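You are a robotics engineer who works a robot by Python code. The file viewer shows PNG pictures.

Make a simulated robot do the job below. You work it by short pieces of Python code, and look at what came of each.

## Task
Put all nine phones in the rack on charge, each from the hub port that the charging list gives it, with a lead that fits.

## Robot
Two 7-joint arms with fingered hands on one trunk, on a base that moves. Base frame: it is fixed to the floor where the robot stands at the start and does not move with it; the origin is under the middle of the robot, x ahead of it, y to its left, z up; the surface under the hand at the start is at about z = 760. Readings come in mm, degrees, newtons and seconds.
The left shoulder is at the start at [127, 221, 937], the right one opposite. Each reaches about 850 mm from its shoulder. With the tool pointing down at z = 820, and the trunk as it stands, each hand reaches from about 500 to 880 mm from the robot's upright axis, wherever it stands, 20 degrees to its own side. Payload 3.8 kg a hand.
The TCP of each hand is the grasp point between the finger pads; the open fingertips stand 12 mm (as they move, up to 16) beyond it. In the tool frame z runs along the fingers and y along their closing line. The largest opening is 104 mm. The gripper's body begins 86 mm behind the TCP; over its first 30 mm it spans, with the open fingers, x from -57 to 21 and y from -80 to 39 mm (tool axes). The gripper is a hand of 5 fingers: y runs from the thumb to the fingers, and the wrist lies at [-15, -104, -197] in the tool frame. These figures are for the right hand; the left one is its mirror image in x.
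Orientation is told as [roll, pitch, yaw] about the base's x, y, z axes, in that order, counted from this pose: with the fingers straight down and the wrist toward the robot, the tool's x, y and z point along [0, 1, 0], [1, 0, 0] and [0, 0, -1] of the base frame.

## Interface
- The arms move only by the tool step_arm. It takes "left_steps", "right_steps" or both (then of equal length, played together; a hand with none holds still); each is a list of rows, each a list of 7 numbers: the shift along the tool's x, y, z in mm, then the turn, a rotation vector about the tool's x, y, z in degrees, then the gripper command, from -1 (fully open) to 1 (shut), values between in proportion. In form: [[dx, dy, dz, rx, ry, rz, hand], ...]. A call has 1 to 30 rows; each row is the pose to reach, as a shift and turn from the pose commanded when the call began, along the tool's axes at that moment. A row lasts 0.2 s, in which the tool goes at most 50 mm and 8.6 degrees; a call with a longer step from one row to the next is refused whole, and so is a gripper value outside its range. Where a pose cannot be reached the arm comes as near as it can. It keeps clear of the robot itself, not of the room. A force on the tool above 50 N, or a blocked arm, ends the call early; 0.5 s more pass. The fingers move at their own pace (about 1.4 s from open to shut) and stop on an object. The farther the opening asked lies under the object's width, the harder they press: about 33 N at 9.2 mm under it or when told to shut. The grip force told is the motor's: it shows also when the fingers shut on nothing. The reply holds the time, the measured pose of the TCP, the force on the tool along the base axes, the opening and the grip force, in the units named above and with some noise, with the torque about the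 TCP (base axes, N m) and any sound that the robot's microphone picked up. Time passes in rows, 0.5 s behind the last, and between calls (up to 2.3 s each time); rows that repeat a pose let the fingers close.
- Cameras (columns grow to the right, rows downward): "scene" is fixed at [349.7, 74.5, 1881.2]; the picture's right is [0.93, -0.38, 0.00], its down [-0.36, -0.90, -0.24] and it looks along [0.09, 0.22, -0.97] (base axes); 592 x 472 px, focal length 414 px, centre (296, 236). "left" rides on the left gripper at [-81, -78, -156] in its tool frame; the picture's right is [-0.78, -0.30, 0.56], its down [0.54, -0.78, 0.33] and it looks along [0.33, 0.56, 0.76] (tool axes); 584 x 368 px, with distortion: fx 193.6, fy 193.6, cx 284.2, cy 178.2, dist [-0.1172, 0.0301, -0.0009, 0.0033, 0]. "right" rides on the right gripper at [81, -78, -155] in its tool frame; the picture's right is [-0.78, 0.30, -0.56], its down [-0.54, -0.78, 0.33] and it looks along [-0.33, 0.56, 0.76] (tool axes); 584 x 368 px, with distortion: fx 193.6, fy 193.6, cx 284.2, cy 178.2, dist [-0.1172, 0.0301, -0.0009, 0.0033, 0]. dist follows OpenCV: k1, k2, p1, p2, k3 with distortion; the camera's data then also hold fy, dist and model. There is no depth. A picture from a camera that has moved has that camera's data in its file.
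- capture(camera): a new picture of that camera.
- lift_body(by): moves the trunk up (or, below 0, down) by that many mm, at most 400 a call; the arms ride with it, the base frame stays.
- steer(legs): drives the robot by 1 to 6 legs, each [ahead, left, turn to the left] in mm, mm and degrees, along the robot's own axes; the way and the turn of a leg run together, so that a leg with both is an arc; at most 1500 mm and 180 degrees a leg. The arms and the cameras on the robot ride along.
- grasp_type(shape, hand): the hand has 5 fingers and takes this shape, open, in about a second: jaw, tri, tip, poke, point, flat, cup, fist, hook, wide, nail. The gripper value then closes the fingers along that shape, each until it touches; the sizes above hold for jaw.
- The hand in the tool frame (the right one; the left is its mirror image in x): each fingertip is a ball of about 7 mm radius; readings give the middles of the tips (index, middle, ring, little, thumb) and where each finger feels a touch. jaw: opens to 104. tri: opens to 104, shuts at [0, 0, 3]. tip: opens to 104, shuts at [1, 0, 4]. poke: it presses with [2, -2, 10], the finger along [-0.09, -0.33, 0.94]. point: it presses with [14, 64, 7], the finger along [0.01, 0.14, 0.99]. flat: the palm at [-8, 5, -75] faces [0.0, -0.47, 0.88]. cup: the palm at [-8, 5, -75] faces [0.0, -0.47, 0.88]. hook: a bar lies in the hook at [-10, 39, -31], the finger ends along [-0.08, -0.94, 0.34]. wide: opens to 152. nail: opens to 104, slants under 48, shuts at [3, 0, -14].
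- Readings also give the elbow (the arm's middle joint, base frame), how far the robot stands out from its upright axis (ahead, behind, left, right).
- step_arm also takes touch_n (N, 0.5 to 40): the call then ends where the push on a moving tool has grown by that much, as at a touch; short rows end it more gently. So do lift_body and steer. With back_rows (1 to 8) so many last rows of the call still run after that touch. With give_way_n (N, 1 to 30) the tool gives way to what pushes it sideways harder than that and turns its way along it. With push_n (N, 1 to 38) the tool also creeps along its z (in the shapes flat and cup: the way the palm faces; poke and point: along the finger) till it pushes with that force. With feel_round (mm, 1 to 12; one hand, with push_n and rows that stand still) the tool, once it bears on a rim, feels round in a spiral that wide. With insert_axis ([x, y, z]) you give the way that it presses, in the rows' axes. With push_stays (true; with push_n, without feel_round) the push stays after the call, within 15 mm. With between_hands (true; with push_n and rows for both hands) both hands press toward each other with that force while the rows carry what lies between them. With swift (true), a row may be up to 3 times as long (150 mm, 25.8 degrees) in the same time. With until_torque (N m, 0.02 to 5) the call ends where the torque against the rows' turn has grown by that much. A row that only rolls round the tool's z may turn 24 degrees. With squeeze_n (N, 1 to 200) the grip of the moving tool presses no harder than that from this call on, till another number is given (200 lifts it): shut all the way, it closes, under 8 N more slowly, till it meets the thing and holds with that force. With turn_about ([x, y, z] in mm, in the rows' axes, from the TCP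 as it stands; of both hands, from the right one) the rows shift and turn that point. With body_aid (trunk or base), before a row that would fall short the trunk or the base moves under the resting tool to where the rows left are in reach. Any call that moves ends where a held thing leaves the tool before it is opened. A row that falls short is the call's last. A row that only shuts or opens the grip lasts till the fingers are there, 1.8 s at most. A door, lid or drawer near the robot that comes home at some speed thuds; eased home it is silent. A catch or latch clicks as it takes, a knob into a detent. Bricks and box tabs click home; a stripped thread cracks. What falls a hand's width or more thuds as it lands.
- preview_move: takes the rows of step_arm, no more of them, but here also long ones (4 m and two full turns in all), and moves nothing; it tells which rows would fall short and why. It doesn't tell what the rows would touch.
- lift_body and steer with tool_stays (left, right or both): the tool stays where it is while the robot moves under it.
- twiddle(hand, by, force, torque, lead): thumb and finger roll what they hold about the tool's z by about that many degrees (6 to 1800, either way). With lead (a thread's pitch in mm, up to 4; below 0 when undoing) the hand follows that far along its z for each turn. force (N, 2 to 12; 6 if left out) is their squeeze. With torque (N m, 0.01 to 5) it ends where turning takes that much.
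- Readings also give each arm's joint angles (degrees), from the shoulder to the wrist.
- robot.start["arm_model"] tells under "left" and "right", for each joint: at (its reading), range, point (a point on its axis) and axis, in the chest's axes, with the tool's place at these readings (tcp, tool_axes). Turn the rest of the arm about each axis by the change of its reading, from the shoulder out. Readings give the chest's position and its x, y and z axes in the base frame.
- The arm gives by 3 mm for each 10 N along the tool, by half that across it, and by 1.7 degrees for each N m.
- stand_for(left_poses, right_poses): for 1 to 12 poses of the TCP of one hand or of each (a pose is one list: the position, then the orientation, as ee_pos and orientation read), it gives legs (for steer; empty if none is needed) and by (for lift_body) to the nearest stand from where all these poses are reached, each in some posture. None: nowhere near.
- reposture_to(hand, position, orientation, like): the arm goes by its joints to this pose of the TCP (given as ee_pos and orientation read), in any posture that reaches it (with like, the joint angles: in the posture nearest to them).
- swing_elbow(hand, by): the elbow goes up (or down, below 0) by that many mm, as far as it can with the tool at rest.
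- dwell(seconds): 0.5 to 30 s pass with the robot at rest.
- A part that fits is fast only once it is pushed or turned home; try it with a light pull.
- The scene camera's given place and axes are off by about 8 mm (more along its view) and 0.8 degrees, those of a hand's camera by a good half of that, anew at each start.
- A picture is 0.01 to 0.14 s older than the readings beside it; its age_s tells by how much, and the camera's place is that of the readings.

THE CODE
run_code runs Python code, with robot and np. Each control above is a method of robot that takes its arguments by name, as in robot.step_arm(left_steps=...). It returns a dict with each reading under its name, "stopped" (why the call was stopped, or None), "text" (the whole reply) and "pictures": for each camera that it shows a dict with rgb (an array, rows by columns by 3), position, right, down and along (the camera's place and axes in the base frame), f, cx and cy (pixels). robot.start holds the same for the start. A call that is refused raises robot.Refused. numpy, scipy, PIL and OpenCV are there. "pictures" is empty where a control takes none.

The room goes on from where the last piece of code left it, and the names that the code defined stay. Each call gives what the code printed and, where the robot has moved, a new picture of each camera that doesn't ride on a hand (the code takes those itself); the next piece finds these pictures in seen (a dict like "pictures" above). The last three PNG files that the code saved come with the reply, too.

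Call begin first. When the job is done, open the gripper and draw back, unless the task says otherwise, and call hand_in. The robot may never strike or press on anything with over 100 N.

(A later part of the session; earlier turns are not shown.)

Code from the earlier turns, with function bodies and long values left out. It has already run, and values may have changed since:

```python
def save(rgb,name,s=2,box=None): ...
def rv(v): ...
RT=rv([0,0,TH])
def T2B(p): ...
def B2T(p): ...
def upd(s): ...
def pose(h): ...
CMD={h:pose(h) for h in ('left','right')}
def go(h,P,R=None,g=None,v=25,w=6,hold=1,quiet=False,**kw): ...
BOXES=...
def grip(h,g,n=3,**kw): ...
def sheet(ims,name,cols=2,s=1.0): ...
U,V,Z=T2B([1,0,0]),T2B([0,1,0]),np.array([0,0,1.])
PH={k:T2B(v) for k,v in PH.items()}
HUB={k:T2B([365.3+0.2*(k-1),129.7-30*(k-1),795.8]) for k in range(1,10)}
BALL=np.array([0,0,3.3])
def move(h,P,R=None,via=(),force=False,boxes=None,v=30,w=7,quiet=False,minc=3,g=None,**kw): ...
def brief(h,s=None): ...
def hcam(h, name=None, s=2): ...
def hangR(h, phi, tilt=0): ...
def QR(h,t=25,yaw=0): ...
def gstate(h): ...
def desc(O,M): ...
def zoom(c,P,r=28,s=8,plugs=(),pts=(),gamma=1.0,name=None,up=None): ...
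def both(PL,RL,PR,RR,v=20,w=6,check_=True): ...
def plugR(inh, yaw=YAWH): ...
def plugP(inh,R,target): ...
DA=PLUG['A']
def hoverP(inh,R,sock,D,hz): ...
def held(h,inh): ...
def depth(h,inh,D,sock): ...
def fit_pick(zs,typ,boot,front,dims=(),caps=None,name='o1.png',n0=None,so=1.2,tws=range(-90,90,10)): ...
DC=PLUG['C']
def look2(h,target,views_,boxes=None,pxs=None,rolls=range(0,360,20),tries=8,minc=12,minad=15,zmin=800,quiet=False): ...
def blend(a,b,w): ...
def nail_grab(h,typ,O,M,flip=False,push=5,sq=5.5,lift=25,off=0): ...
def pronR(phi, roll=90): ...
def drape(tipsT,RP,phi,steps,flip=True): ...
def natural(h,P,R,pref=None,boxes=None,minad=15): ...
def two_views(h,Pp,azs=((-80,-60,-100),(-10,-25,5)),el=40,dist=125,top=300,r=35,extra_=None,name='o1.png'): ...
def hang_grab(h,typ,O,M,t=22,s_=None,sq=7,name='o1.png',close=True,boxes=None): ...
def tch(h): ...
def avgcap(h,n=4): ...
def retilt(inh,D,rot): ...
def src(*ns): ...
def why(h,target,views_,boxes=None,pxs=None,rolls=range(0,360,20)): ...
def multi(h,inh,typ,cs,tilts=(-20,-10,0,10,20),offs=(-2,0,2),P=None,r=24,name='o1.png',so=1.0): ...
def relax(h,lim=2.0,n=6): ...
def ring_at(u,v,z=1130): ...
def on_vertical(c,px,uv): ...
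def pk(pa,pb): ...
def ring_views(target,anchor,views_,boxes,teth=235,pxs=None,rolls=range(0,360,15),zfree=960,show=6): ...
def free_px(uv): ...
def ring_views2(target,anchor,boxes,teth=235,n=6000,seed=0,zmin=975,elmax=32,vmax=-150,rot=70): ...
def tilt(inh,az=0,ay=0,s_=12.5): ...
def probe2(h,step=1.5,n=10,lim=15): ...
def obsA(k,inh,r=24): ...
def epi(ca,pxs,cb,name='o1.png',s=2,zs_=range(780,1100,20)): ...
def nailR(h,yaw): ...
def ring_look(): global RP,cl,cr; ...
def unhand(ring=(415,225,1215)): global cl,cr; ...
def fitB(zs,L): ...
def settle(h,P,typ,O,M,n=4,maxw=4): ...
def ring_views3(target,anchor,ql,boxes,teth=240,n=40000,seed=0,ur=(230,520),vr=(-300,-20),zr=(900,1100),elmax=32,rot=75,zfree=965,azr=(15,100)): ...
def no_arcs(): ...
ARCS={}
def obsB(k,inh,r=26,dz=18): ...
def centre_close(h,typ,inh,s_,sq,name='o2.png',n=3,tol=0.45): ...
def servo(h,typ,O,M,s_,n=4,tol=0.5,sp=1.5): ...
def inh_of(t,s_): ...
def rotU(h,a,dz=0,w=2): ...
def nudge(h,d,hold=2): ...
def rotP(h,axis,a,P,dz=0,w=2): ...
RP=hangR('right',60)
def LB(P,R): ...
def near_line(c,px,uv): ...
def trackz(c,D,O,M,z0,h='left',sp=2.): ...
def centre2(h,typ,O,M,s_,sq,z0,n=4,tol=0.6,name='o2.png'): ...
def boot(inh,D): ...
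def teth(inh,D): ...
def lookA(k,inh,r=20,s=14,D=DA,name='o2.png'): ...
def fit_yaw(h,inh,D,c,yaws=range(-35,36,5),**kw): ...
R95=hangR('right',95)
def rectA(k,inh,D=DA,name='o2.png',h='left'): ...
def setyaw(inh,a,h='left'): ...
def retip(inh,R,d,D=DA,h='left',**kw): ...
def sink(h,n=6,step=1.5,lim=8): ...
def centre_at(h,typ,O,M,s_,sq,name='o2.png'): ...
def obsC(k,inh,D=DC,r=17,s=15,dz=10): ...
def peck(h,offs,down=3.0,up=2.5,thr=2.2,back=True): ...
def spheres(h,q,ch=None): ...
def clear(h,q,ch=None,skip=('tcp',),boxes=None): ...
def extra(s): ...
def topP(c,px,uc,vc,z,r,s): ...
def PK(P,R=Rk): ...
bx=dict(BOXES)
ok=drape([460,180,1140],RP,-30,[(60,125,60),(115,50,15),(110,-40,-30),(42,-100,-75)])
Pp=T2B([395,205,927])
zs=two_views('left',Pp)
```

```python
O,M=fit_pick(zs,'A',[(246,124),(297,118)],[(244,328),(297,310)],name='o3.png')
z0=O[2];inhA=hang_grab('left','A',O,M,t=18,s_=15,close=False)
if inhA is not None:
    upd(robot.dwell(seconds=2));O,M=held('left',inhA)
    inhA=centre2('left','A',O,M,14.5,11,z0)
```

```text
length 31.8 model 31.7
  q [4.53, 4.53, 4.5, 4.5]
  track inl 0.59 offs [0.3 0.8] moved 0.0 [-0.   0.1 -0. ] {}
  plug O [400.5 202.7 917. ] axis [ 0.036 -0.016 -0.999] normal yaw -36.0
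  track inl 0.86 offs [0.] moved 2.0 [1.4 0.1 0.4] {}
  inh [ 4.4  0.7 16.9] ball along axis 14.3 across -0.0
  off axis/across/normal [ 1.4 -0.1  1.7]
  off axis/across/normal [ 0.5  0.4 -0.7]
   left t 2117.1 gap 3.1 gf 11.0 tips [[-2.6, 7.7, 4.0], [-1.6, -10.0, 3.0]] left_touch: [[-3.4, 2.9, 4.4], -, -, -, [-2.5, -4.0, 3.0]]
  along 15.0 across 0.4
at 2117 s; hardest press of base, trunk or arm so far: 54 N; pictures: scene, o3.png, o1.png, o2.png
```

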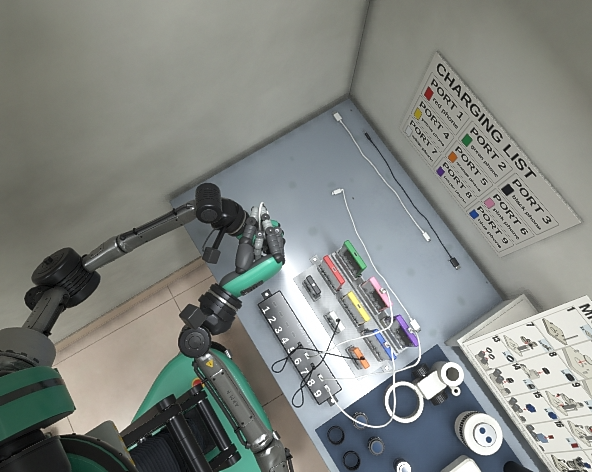

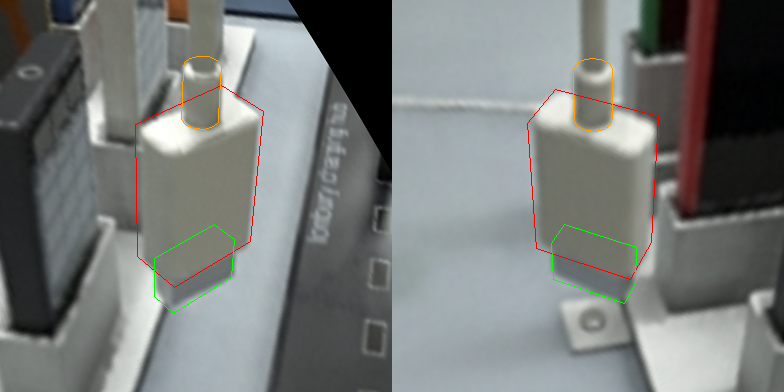

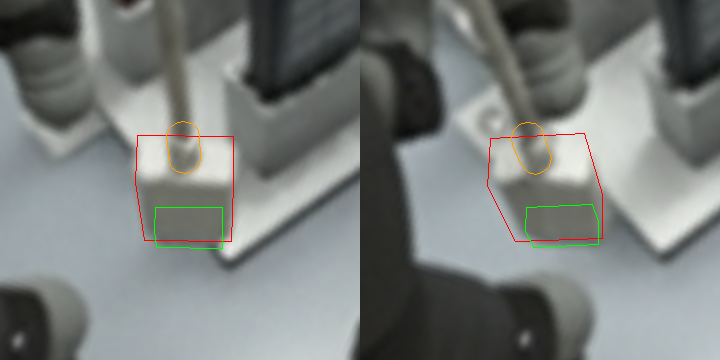

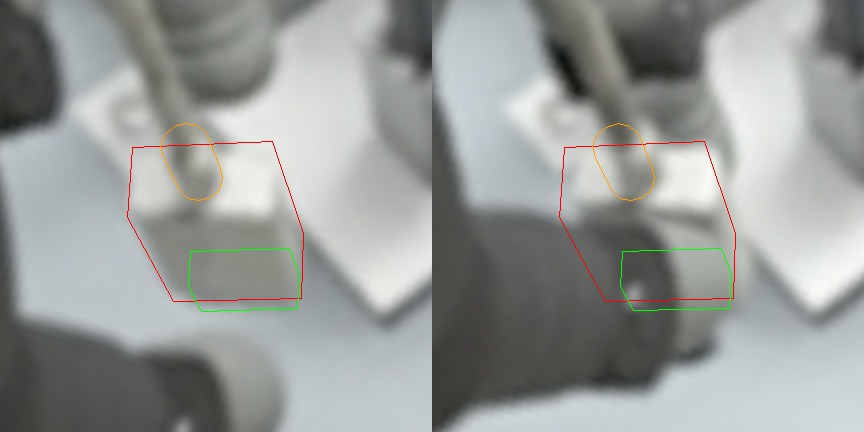

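```python
inhA=(inhA[0]+np.array([-0.7,0,0.2]),inhA[1]);RA=plugR(inhA);R80=hangR('right',80)
both(plugP(inhA,RA,T2B([385,200,925])),RA,T2B([395,120,1185]),R80,v=12);print(teth(inhA,DA))
both(plugP(inhA,plugR(inhA,12),T2B([365,110,915])),plugR(inhA,12),T2B([370,25,1172]),R95,v=12);print(teth(inhA,DA))
both(plugP(inhA,RA,T2B([365,50,860])),RA,T2B([365,-40,1115]),R95,v=10);print(teth(inhA,DA))
both(plugP(inhA,RA,T2B([365,40,824])),RA,T2B([365,-45,1080]),R95,v=7);print(teth(inhA,DA));gstate('left')
upd(robot.dwell(seconds=1));c=rectA(4,inhA);save(c['rgb'],'o1.png');print(depth('left',inhA,DA,HUB[4]))
```

```text
left T [387.1 202.5 943. ] ori [-16.8, -1.2, 13.8] F [-0.4 -0.8 -0.1] gap 3.1 gf 10.9 q [ 10  46  -5 118  45 -70  33] elb [ -17  378 1025]
right T [ 393.2  120.3 1182.8] ori [89.8, 0.2, 0.8] F [ 0.3 -0.1  0. ] gap 0.1 gf 3.0 q [ 57  22 -64 113  -2 -40 147] elb [ 172 -359 1069]
  hands apart 254 max 279
240
left T [366.2 112.5 932.7] ori [-17.0, -1.2, 25.2] F [ 0.  -0.3  0.2] gap 3.3 gf 11.2 q [ 12  35 -19 127  20 -81  55] elb [ -5 327 988]
right T [ 372.3   24.  1170.9] ori [90.0, -0.2, 15.3] F [0.  0.  0.5] gap 0.1 gf 3.2 q [ 64  48 -69 119  19 -11 142] elb [ 129 -471 1123]
  hands apart 254 max 255
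240
left T [366.3  51.8 877.9] ori [-16.9, -1.2, 13.9] F [-0.3  0.2 -0.9] gap 2.9 gf 11.3 q [ 13  31 -28 119  18 -71  48] elb [ -2 308 976]
right T [ 362.5  -41.8 1115.2] ori [90.2, 0.0, 15.5] F [ 0.3  0.5 -0.9] gap 0.1 gf 2.7 q [ 52  58 -66 120  17   1 139] elb [  76 -506 1117]
  hands apart 255 max 254
241
left T [366.7  41.4 841. ] ori [-16.9, -1.2, 13.9] F [-0.8 -0.5 -0.3] gap 2.8 gf 11.1 q [ 11  29 -30 115  14 -66  49] elb [ -7 295 968]
right T [ 366.3  -42.8 1080.5] ori [90.2, 0.0, 15.5] F [ 0.7 -0.4  0.2] gap 0.1 gf 3.7 q [ 46  56 -64 116  16   5 136] elb [  67 -501 1099]
  hands apart 254 max 255
240
   left t 2126.7 gap 2.8 gf 11.1 tips [[-0.3, 6.8, 4.2], [-1.2, -10.1, 3.0]] left_touch: [[-1.3, 2.8, 4.3], -, -, -, [-1.1, -4.2, 3.2]]
[-0.2 -0.1 19.5]
at 2128 s; hardest press of base, trunk or arm so far: 54 N; pictures: scene, o2.png, o1.png
```

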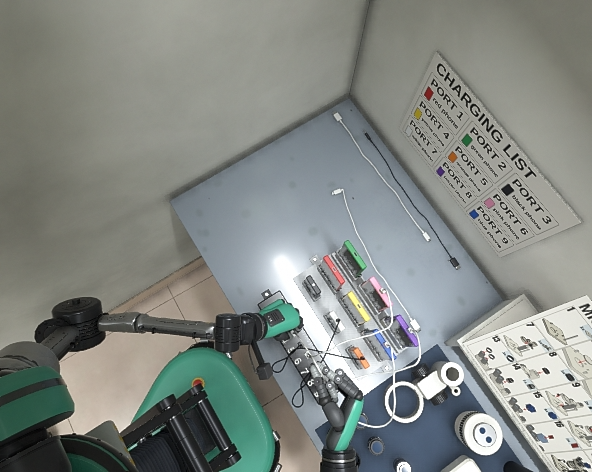

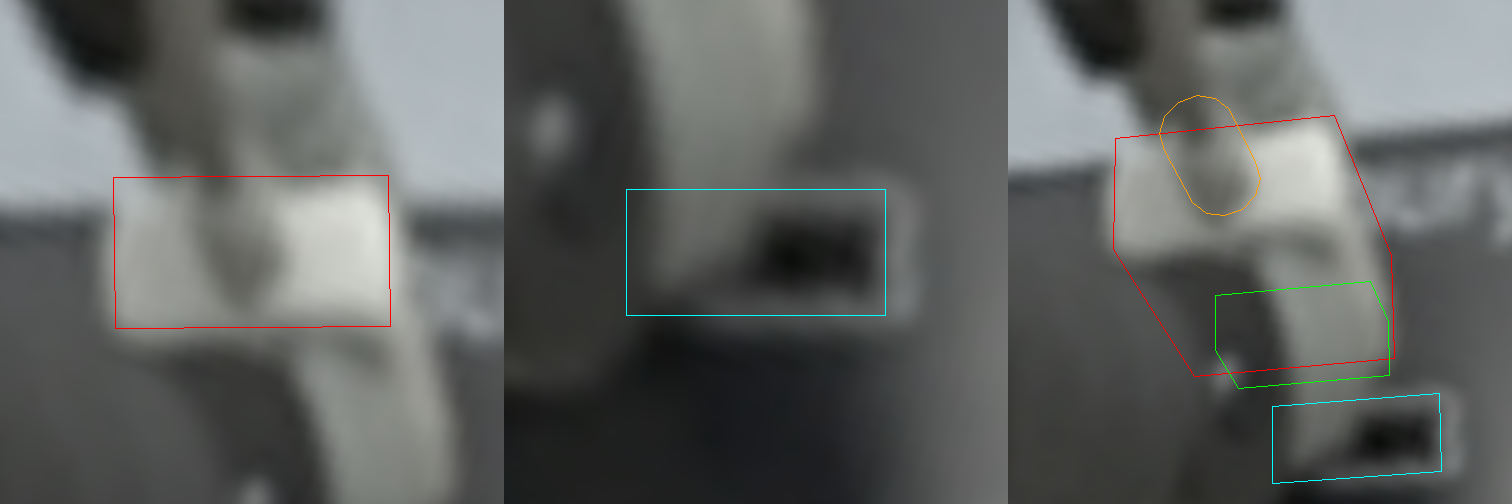

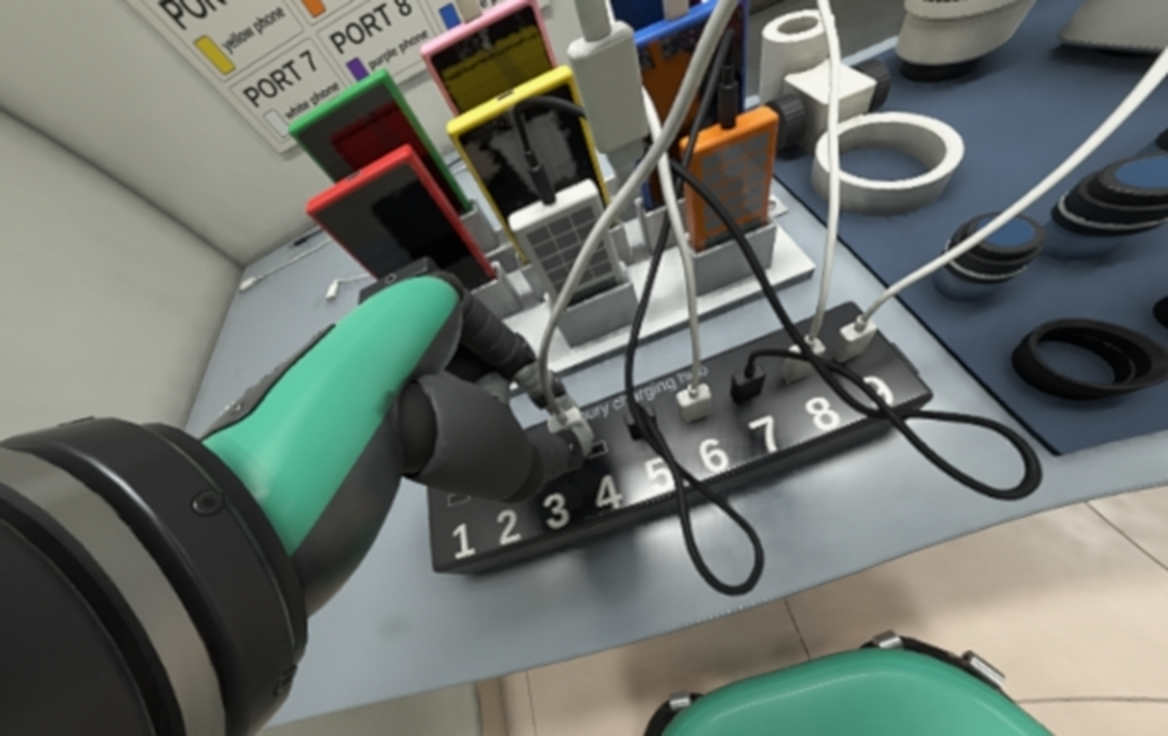

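```python
inhA=setyaw(inhA,2.5);RA=plugR(inhA);p0,R0=CMD['left'];t_=inhA[0]+inhA[1][:,0]*8
both(p0+R0@t_+RT@np.array([0.6,-1.1,-15])-RA@t_,RA,T2B([365,-45,1060]),R95,v=4)
c=rectA(4,inhA,name='o1.png');print(depth('left',inhA,DA,HUB[4]))
go('left',CMD['left'][0]-Z*10,v=0.8,touch_n=3);print(depth('left',inhA,DA,HUB[4]))
c=rectA(4,inhA)
```

```text
left T [367.6  40.  827.4] ori [-16.8, -1.1, 11.4] F [ 0.5 -0.4 -0.4] gap 3.3 gf 11.0 q [ 11  29 -31 112  16 -63  46] elb [ -8 298 969]
right T [ 362.7  -45.6 1060.1] ori [89.8, 0.3, 15.5] F [ 0.7 -1.  -0.3] gap 0.1 gf 3.3 q [ 43  56 -63 114  15   6 134] elb [  67 -502 1087]
  hands apart 248 max 252
[ 0.8 -1.6  5.8]
  >> stopped in row 9 (left hand): touch
left T [367.1  40.7 822.6] ori [-16.8, -1.1, 11.4] F [0.6 0.4 2.1] gap 3.3 gf 11.2 q [ 11  29 -31 112  16 -62  46] elb [-10 296 967]
[ 0.2 -0.9  1. ]
at 2133 s; hardest press of base, trunk or arm so far: 54 N; pictures: scene, o1.png, o2.png
```

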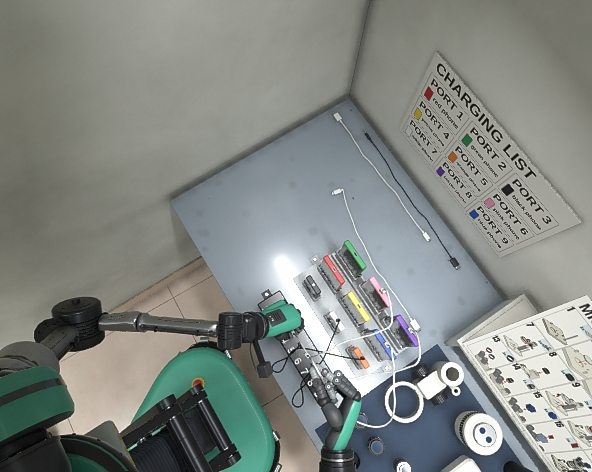

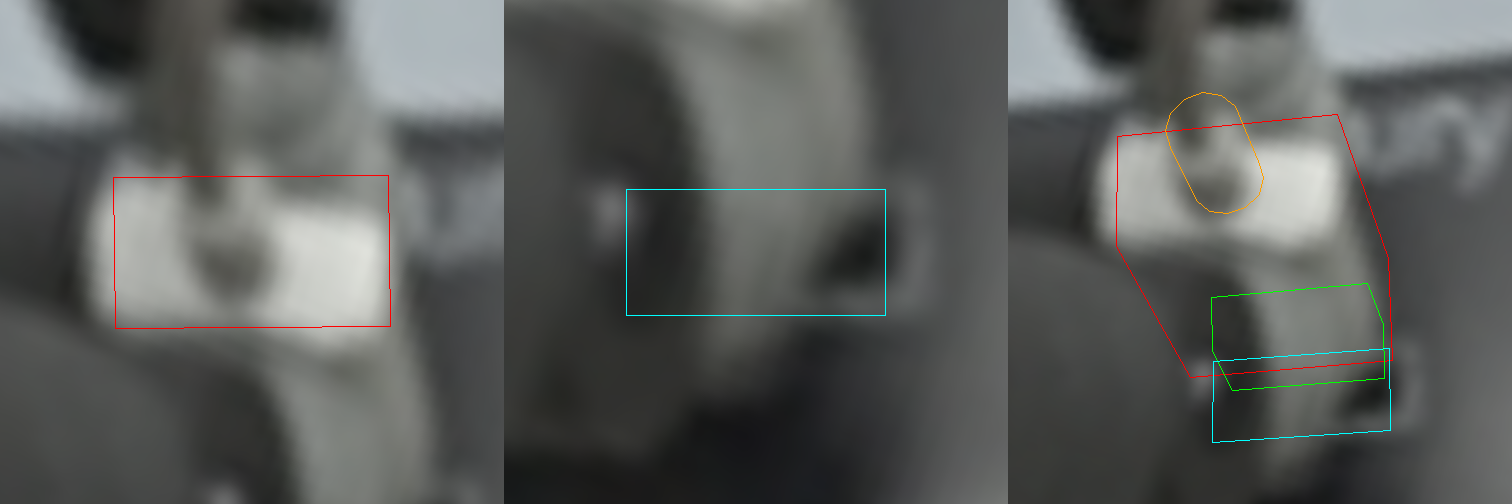

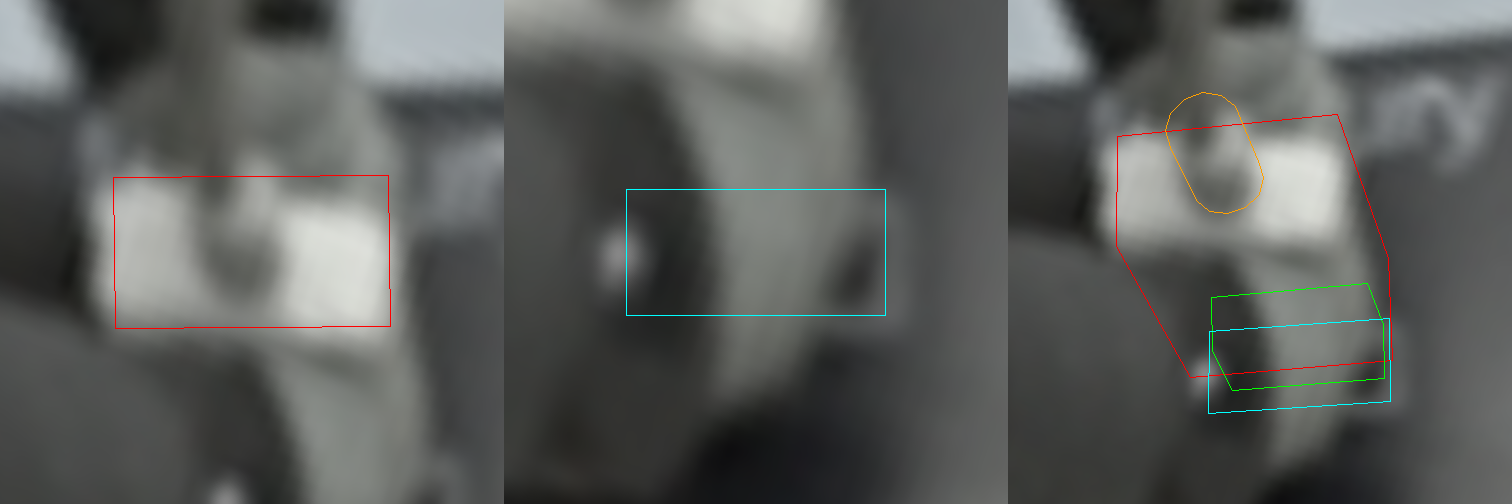

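```python
def settilt(inh,ax,a,h='left'):
    p,R=pose(h);Q=R.T@rv(ax*a)@R;return (BALL+Q@(inh[0]-BALL),Q@inh[1])
zrim=CMD['left'][0][2];nudge('left',[0,0,3])
inhA=setyaw(inhA,-4);inhA=settilt(inhA,U,2);RA=plugR(inhA);retip(inhA,RA,[-0.2,-1.5,0])
nudge('left',[0,0,-2.8])
ok=peck('left',[(0,0),(-0.9,0),(0.9,0),(0,-1.0),(0,1.0)],thr=3.3);print(ok)
c=rectA(4,inhA);print(depth('left',inhA,DA,HUB[4]))
```

```text
ball [368.9  39.  823.2] F [-0.2  0.2  0.2] gap 3.5 gf 10.8 left_touch: [[-0.7, 3.1, 3.6], -, -, -, [-0.7, -5.1, 2.9]]
  ball [366.9  38.7 820.1] F [0.3 0.4 0. ] gap 4.2 gf 10.8 left_touch: [[-1.2, 2.3, 3.7], -, -, -, [-1.0, -4.8, 3.6]]
   (0, 0) ball [368.7  39.  818.9] F [-0.1 -0.   2.4] skew -0.2
True
[ 2.  -1.8  0.4]
at 2139 s; hardest press of base, trunk or arm so far: 54 N; pictures: scene, o2.png
```

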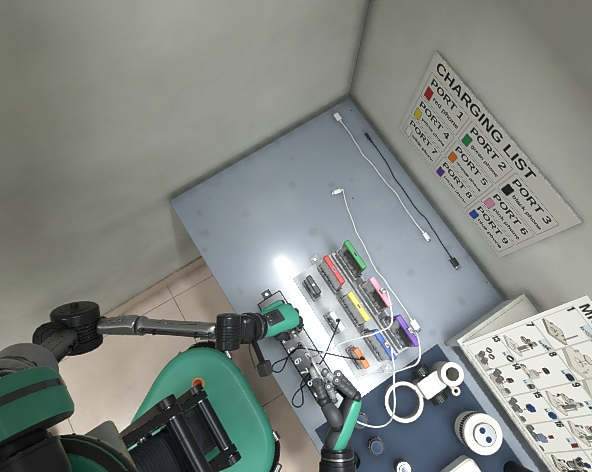

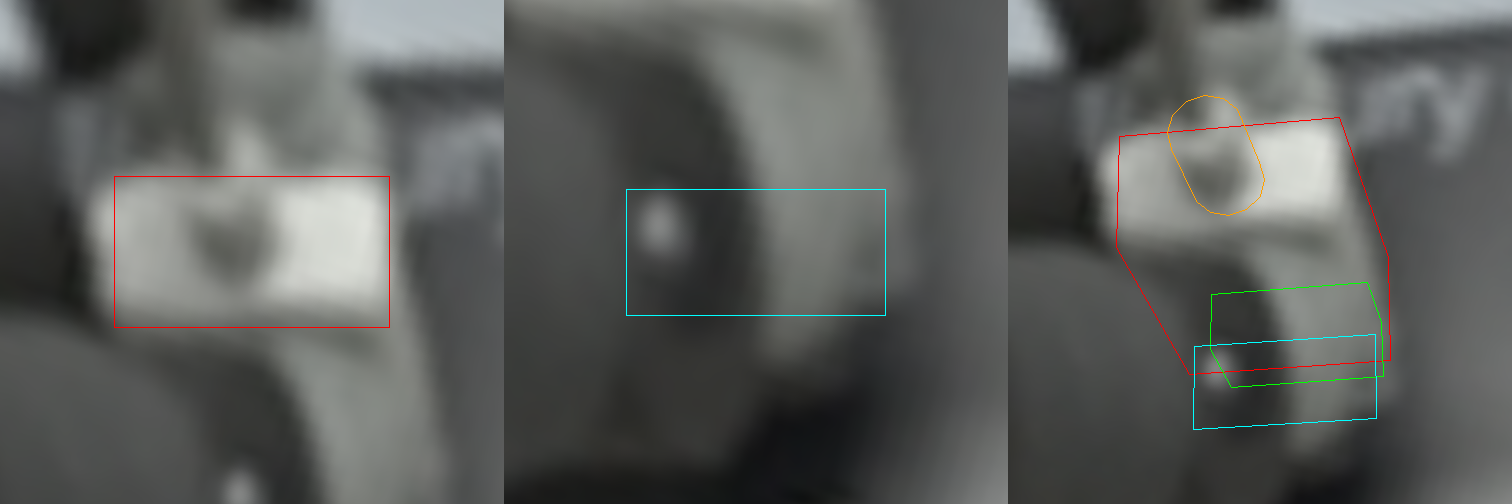

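```python
sink('left',2,1.5,6)
grip('left',1.0,2,squeeze_n=16);gstate('left')
ok=sink('left',10,1.5,14.5);print(ok);c=rectA(4,inhA);print(depth('left',inhA,DA,HUB[4]));gstate('left')
```

```text
ball [367.5  38.5 817.4] F [-0.2 -0.5  3.7] skew -0.2 gap 5.1
  ball [368.4  38.8 815.6] F [-0.1 -0.6  4.9] skew 1.3 gap 5.2
   left t 2143.1 gap 4.7 gf 16.1 tips [[-1.0, 8.1, 4.2], [-0.8, -9.1, 1.7]] left_touch: [[-1.0, 3.4, 4.0], -, -, -, [-1.4, -3.5, 2.8]]
  ball [367.8  38.2 816.4] F [ 0.1 -0.8  5.8] skew 0.7 gap 4.7
  ball [368.7  38.6 814. ] F [-0.1 -0.5  7.3] skew 0.7 gap 4.7
  ball [368.2  38.5 814.3] F [-0.6  0.   9. ] skew 0.7 gap 4.7
  ball [368.   37.  814.8] F [-0.2 -0.9 10.5] skew 0.7 gap 4.7
  ball [367.4  37.4 813.2] F [-0.9 -0.4 11.7] skew 0.7 gap 4.5
  >> heard: snap
  ball [367.7  38.4 809.6] F [ 0.1 -0.3  9.2] skew 0.7 gap 4.7
True
[ 1.1 -2.4 -8.9]
   left t 2147.4 gap 4.7 gf 16.1 tips [[-1.5, 8.2, 4.2], [-0.8, -9.1, 1.7]] left_touch: [[-1.2, 3.6, 3.6], -, -, -, [-1.1, -4.5, 2.7]]
at 2148 s; hardest press of base, trunk or arm so far: 54 N; pictures: scene, o2.png
```

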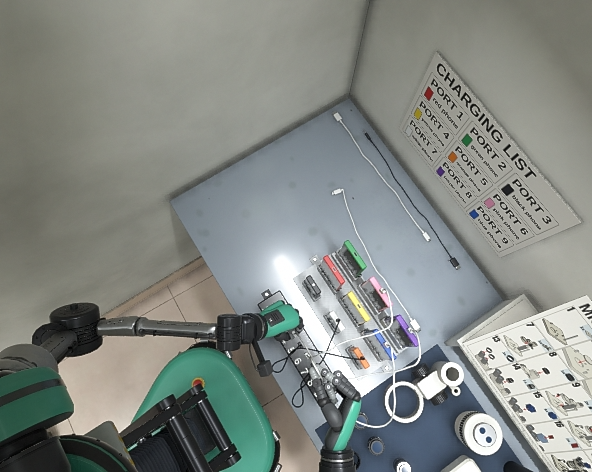

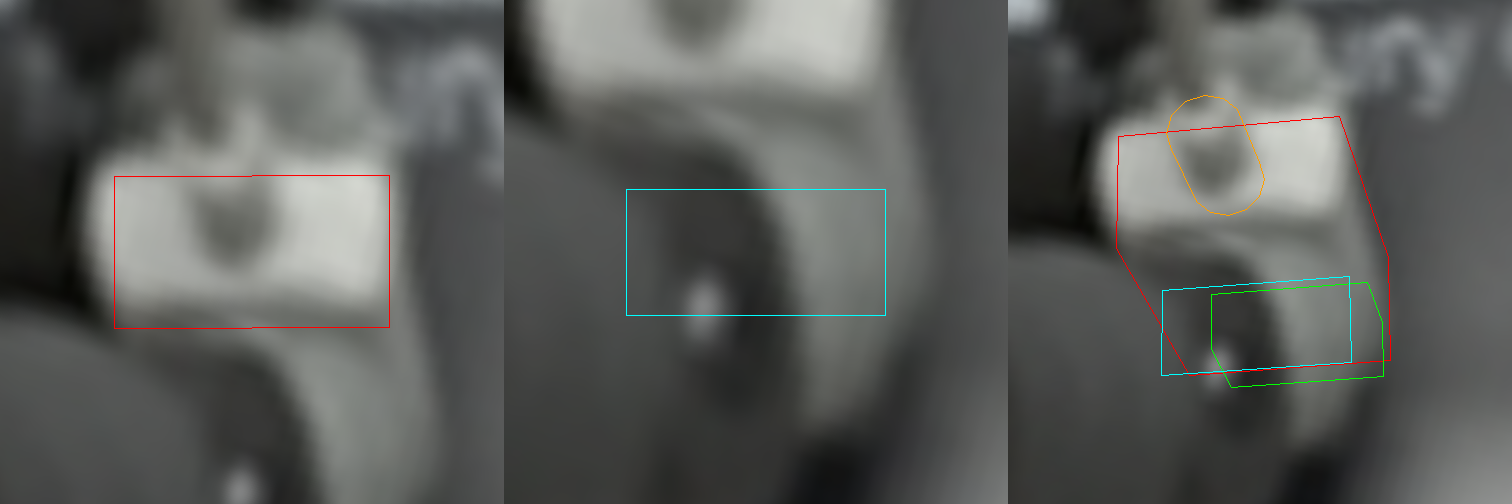

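```python
def leave_hub():
    relax('left');grip('left',0.66,2)
    go('left',CMD['left'][0]+Z*20+V*12,v=5,touch_n=5,quiet=True)
    go('left',CMD['left'][0]+Z*35+V*35,v=8,touch_n=4,quiet=True)
    go('left',CMD['left'][0]+Z*50+V*50-U*10,v=12,touch_n=4)
leave_hub()
move('left',T2B([350,250,975]),QR('left',25,-10),boxes=bx);grip('left',0.45,1)
move('right',T2B([358,85,1082]),R95,via=[(T2B([362,0,1082]),R95)],v=8)
upd(robot.dwell(seconds=5));cl=hcam('left','o2.png')
Pp=T2B([367,112,972]);zs=two_views('left',Pp,azs=((-70,-60,-80),(-10,-25,5)),el=35,top=130,r=32,extra_=ARCS)
```

```text
relaxed F [0.  0.3 1.7]
left T [356.  136.6 917.2] ori [-19.0, -1.1, 15.1] F [-0.6  0.3  0.1] gap 18.9 gf 0.1 q [  6  43 -13 126  35 -69  45] elb [ -32  364 1010]
left T [349.4 251.2 975.4] ori [-25.1, 0.0, 0.6] F [-0.4 -0.6  0.4] gap 18.9 gf 0.0 q [ -1  57  11 113  79 -67  11] elb [ -54  419 1068]
right T [ 358.1   84.2 1080.4] ori [89.8, 0.3, 15.5] F [-0.1 -0.8  0.1] gap 0.1 gf 3.0 q [ 44  33 -63 111  12 -12 128] elb [ 114 -408 1036]
   view (-70, 35, 125, (480, 120))
   view (-10, 35, 125, (390, 160))
at 2176 s; hardest press of base, trunk or arm so far: 54 N; pictures: scene, o2.png, o1.png
```

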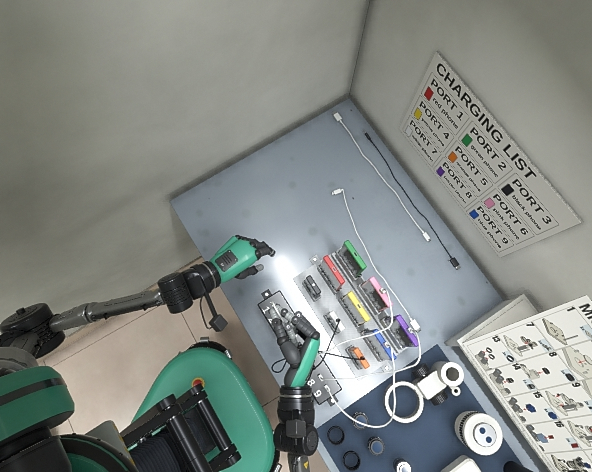

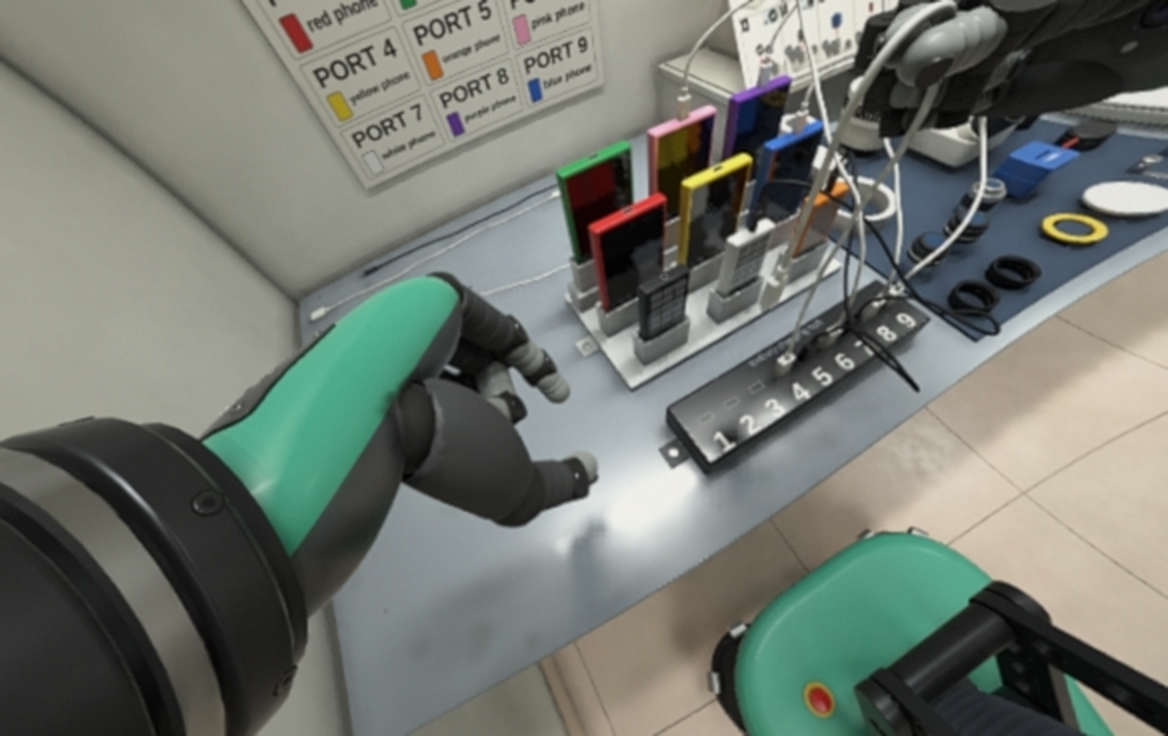

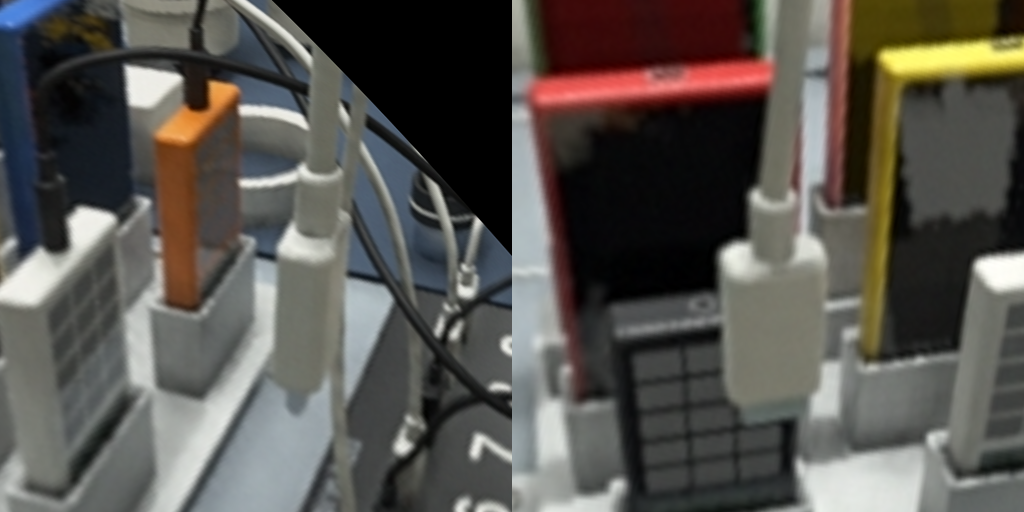

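```python
O,M=fit_pick(zs,'C',[(320,176),(262,198)],[(303,366),(259,386)],name='o3.png')
z0=O[2];inhC=hang_grab('left','C',O,M,t=20,s_=12.5,close=False)
if inhC is not None:
    brief('left');upd(robot.dwell(seconds=2));O,M=held('left',inhC);c=avgcap('left',2)
    O2,M2=trackz(c,DC,O,M,z0);desc(O2,M2);p,R=pose('left');zoom(c,O2-M2[:,0]*12,24,12,[(DC,O2,M2)],up=R[:,1],name='o2.png')
```

```text
length 29.0 model 28.5
  q [5.1, 5.09, 4.81, 4.8]
  track inl 0.52 offs [1.4 1. ] moved 0.2 [-0.2 -0.2 -0.1] {}
  plug O [357.8 114.1 959.5] axis [ 0.01  -0.014 -1.   ] normal yaw 6.4
  track inl 0.53 offs [0.] moved 1.0 [ 0.1 -1.1 -0. ] {}
  inh [ 5.8 -0.6 14.2] ball along axis 12.3 across 1.8
left T [358.6 114.8 974.9] ori [-20.8, -0.5, 17.1] F [-0.2  0.4 -0.3] gap 27.2 gf 0.1 q [ 14  38 -12 130  35 -81  48] elb [  -2  346 1004]
  plug O [359.3 115.1 959.5] axis [ 0.035 -0.027 -0.999] normal yaw 6.3
at 2182 s; hardest press of base, trunk or arm so far: 54 N; pictures: scene, o3.png, o1.png, o2.png
```

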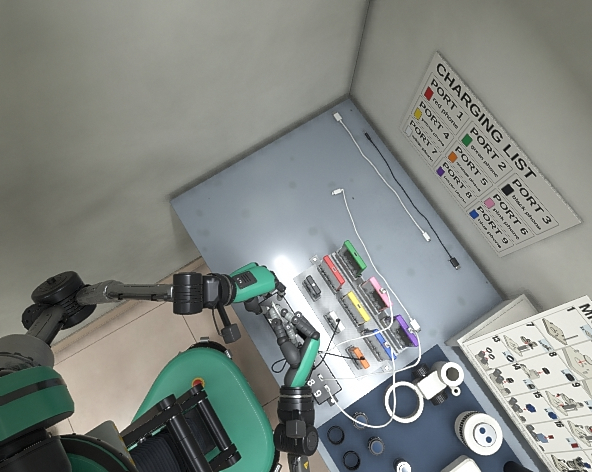

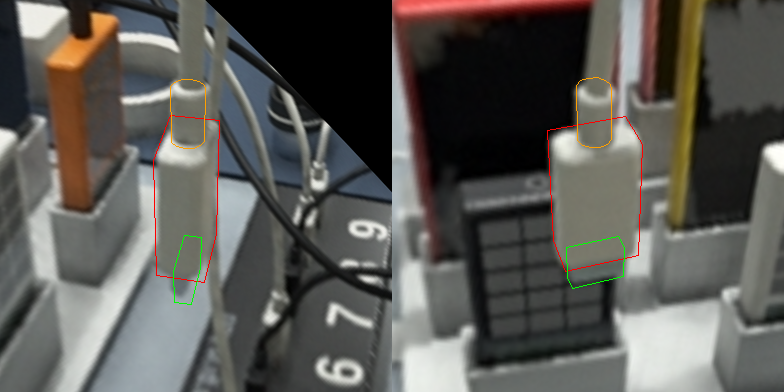

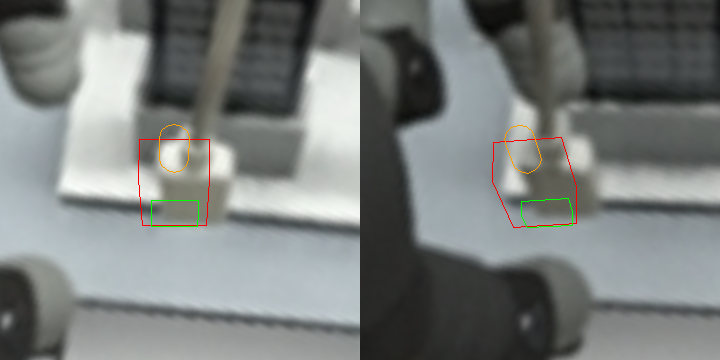

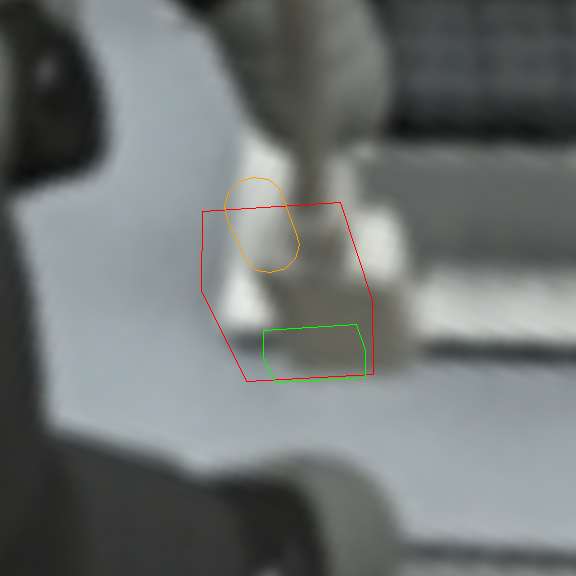

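```python
O3=O2-M2[:,1]*4.2;B_=np.array([-0.7,-0.3,3.2]);p,R=pose('left');e=O3-M2[:,0]*12.5-(p+R@B_);print(B2T(e).round(1))
go('left',CMD['left'][0]+e,v=2,quiet=True);upd(robot.dwell(seconds=1))
c=avgcap('left',3);O4,M4=trackz(c,DC,O3,M2,z0,sp=0.8);desc(O4,M4);p,R=pose('left')
sheet([zoom(c,O3-M2[:,0]*12,20,12,[(DC,O3,M2)],[p+R@B_],up=R[:,1]),zoom(c,O3-M2[:,0]*12,20,12,[(DC,O4,M4)],up=R[:,1])],'o2.png')
```

```text
[ 0.8 -1.7  0.1]
  plug O [359.7 111.4 959.5] axis [ 0.027 -0.036 -0.999] normal yaw 6.1
at 2184 s; hardest press of base, trunk or arm so far: 54 N; pictures: scene, o2.png
```

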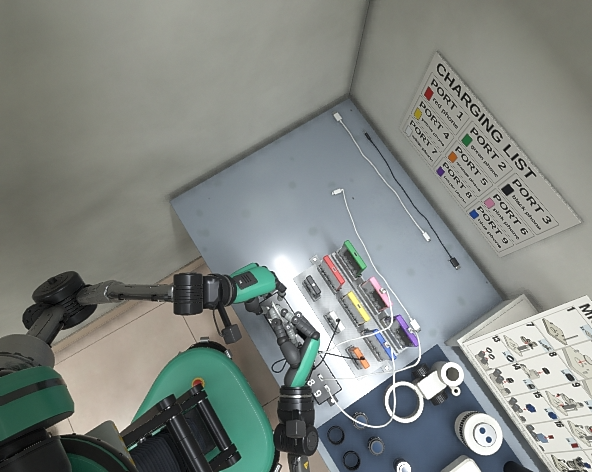

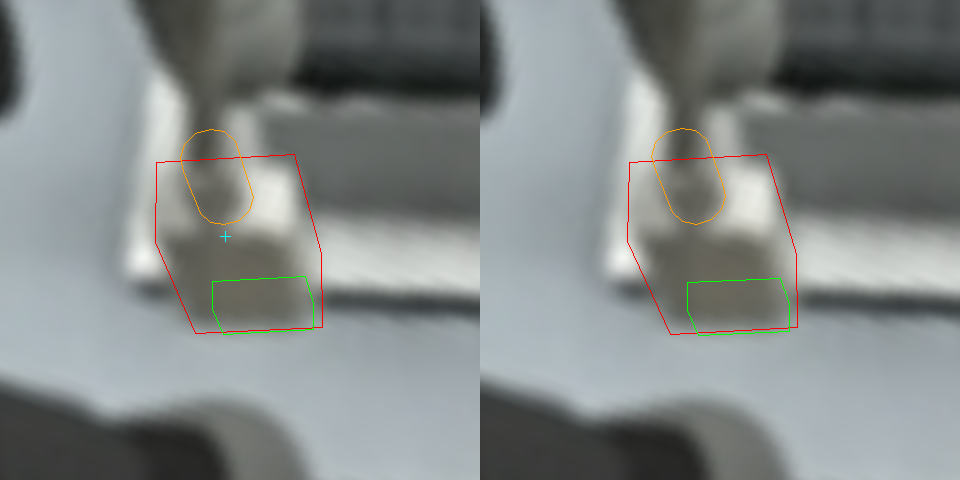

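```python
inhC=centre_at('left','C',O4,M4,12.5,12)
grip('left',1.0,2,squeeze_n=16);gstate('left')
def unring():
    go('right',CMD['right'][0]-Z*22,v=6,quiet=True);grip('right',0.0,3)
    p,R=CMD['right'];go('right',p-R[:,2]*45,v=8,touch_n=4);return hcam('left','o1.png')
c=unring();gstate('left')
```

```text
off [-0.2 -0.6 -0.2]
   left t 2188.3 gap 3.3 gf 11.8 tips [[-2.6, 8.1, 4.2], [0.0, -7.9, 3.4]] left_touch: [[-2.2, 4.0, 3.4], -, -, -, [-1.3, -3.4, 3.6]]
  along 12.4 across -0.6
   left t 2188.9 gap 4.2 gf 16.0 tips [[-1.1, 8.3, 3.4], [-1.0, -7.6, 2.6]] left_touch: [[-0.8, 3.8, 2.7], -, -, -, [-0.1, -2.3, 2.9]]
right T [ 361.3   39.  1059.8] ori [89.8, 0.3, 15.5] F [-0.2 -0.5  0. ] gap 51.0 gf 0.0 q [ 42  40 -63 112  14  -5 127] elb [  96 -442 1042]
   left t 2194.1 gap 4.5 gf 16.5 tips [[-1.7, 8.3, 3.7], [0.5, -6.8, 1.9]] left_touch: [[-1.2, 3.3, 3.5], -, -, -, [-0.7, -2.4, 3.0]]
at 2194 s; hardest press of base, trunk or arm so far: 54 N; pictures: scene, o2.png, o1.png
```

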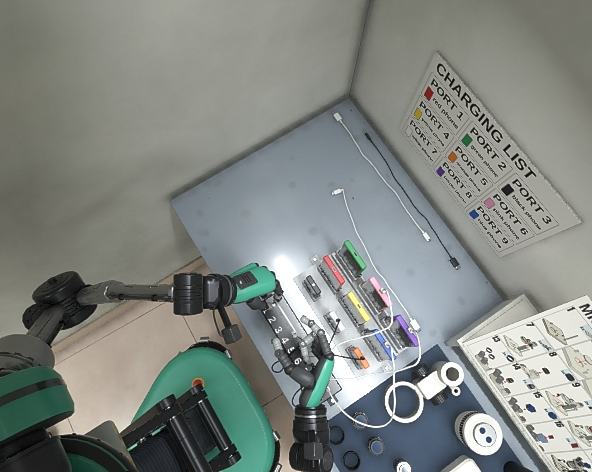

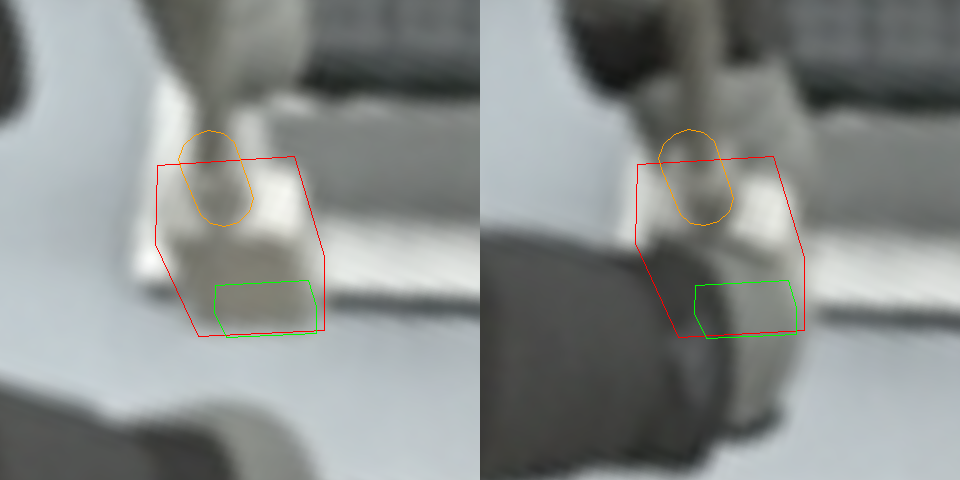

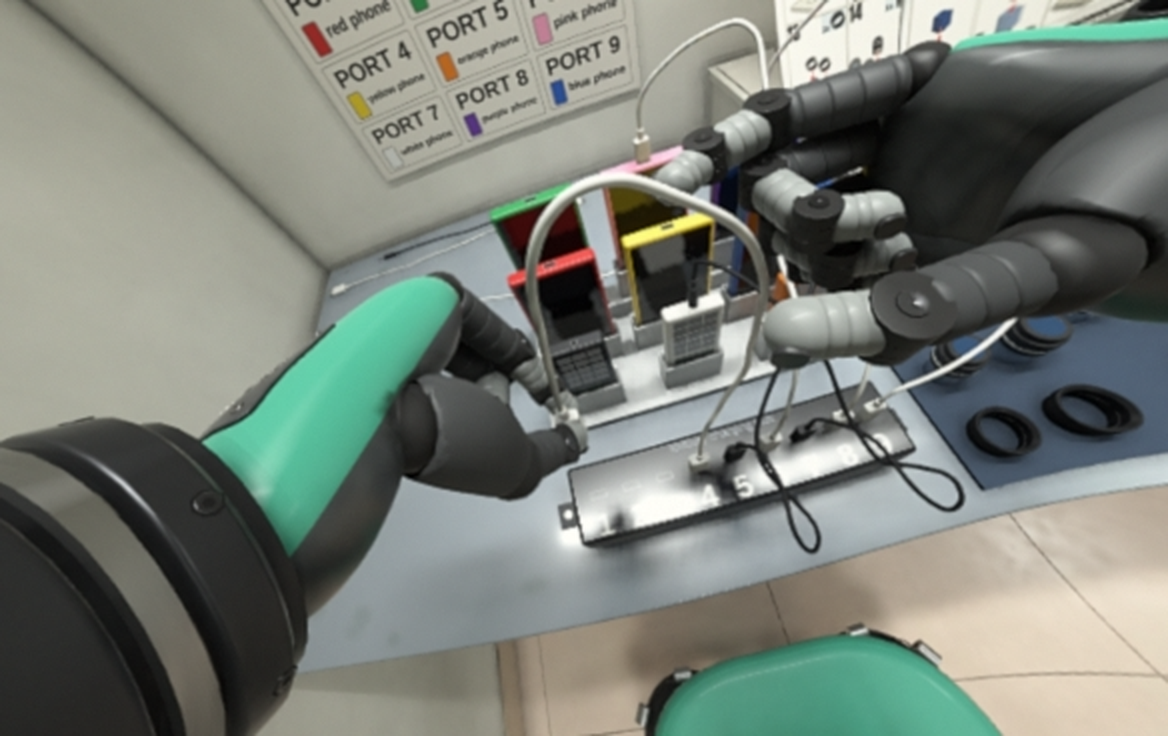

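```python
p,R=CMD['right'];go('right',p-R[:,2]*70+Z*35-U*20,v=10,touch_n=4,quiet=True)
go('right',CMD['right'][0]+Z*60-V*80,v=15,quiet=True)
BOXES['pinkplug']=([572,3,950],[582,18,985]);BOXES['whiteplug']=([462,4,885],[472,16,915]);bn=dict(BOXES)
RC=plugR(inhC)
move('left',hoverP(inhC,RC,PH['yellow'],DC,14),RC,via=[(plugP(inhC,RC,T2B([420,90,985])),RC),(plugP(inhC,RC,T2B([512,45,980])),RC),(plugP(inhC,RC,T2B([520,20,965])),RC)],v=12,boxes=bn);gstate('left')
c=hcam('left','o3.png')
ARCS['arc4']=([360,-70,830],[520,45,1060]);bx=dict(BOXES);bx.update(ARCS)
c2=look2('right',PH['yellow']+Z*18,[(a,e,d) for d in (210,240,270) for e in (30,36,24) for a in (65,75,55,85,100)],boxes=bx,minc=8)
if c2 is not None: c,c2=obsC('yellow',inhC,r=24,s=11,dz=20);save(c2['rgb'],'o2.png')
```

```text
left T [523.   11.8 957.7] ori [-18.3, 0.7, 11.4] F [ 0.2  0.1 -0.4] gap 4.7 gf 16.3 q [ 47  15 -32  84  29 -74  38] elb [ 144  232 1034]
   left t 2204.7 gap 4.7 gf 16.3 tips [[-1.7, 8.6, 3.7], [-0.5, -8.2, 3.1]] left_touch: [[-2.3, 4.1, 2.8], -, -, -, [-1.4, -2.6, 3.5]]
right T [ 609.4  -54.6 1092.6] ori [-37.8, -46.2, 99.6] F [-0.3  1.2 -1.1] gap 51.0 gf 0.1 q [ 73  27 -67  59 -24  31  67] elb [ 195 -379 1138]
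   view (65, 36, 240, (90, 200))
  tip [ 1.9 -0.5 13.2]
at 2210 s; hardest press of base, trunk or arm so far: 54 N; pictures: scene, o3.png, o1.png, o2.png
```

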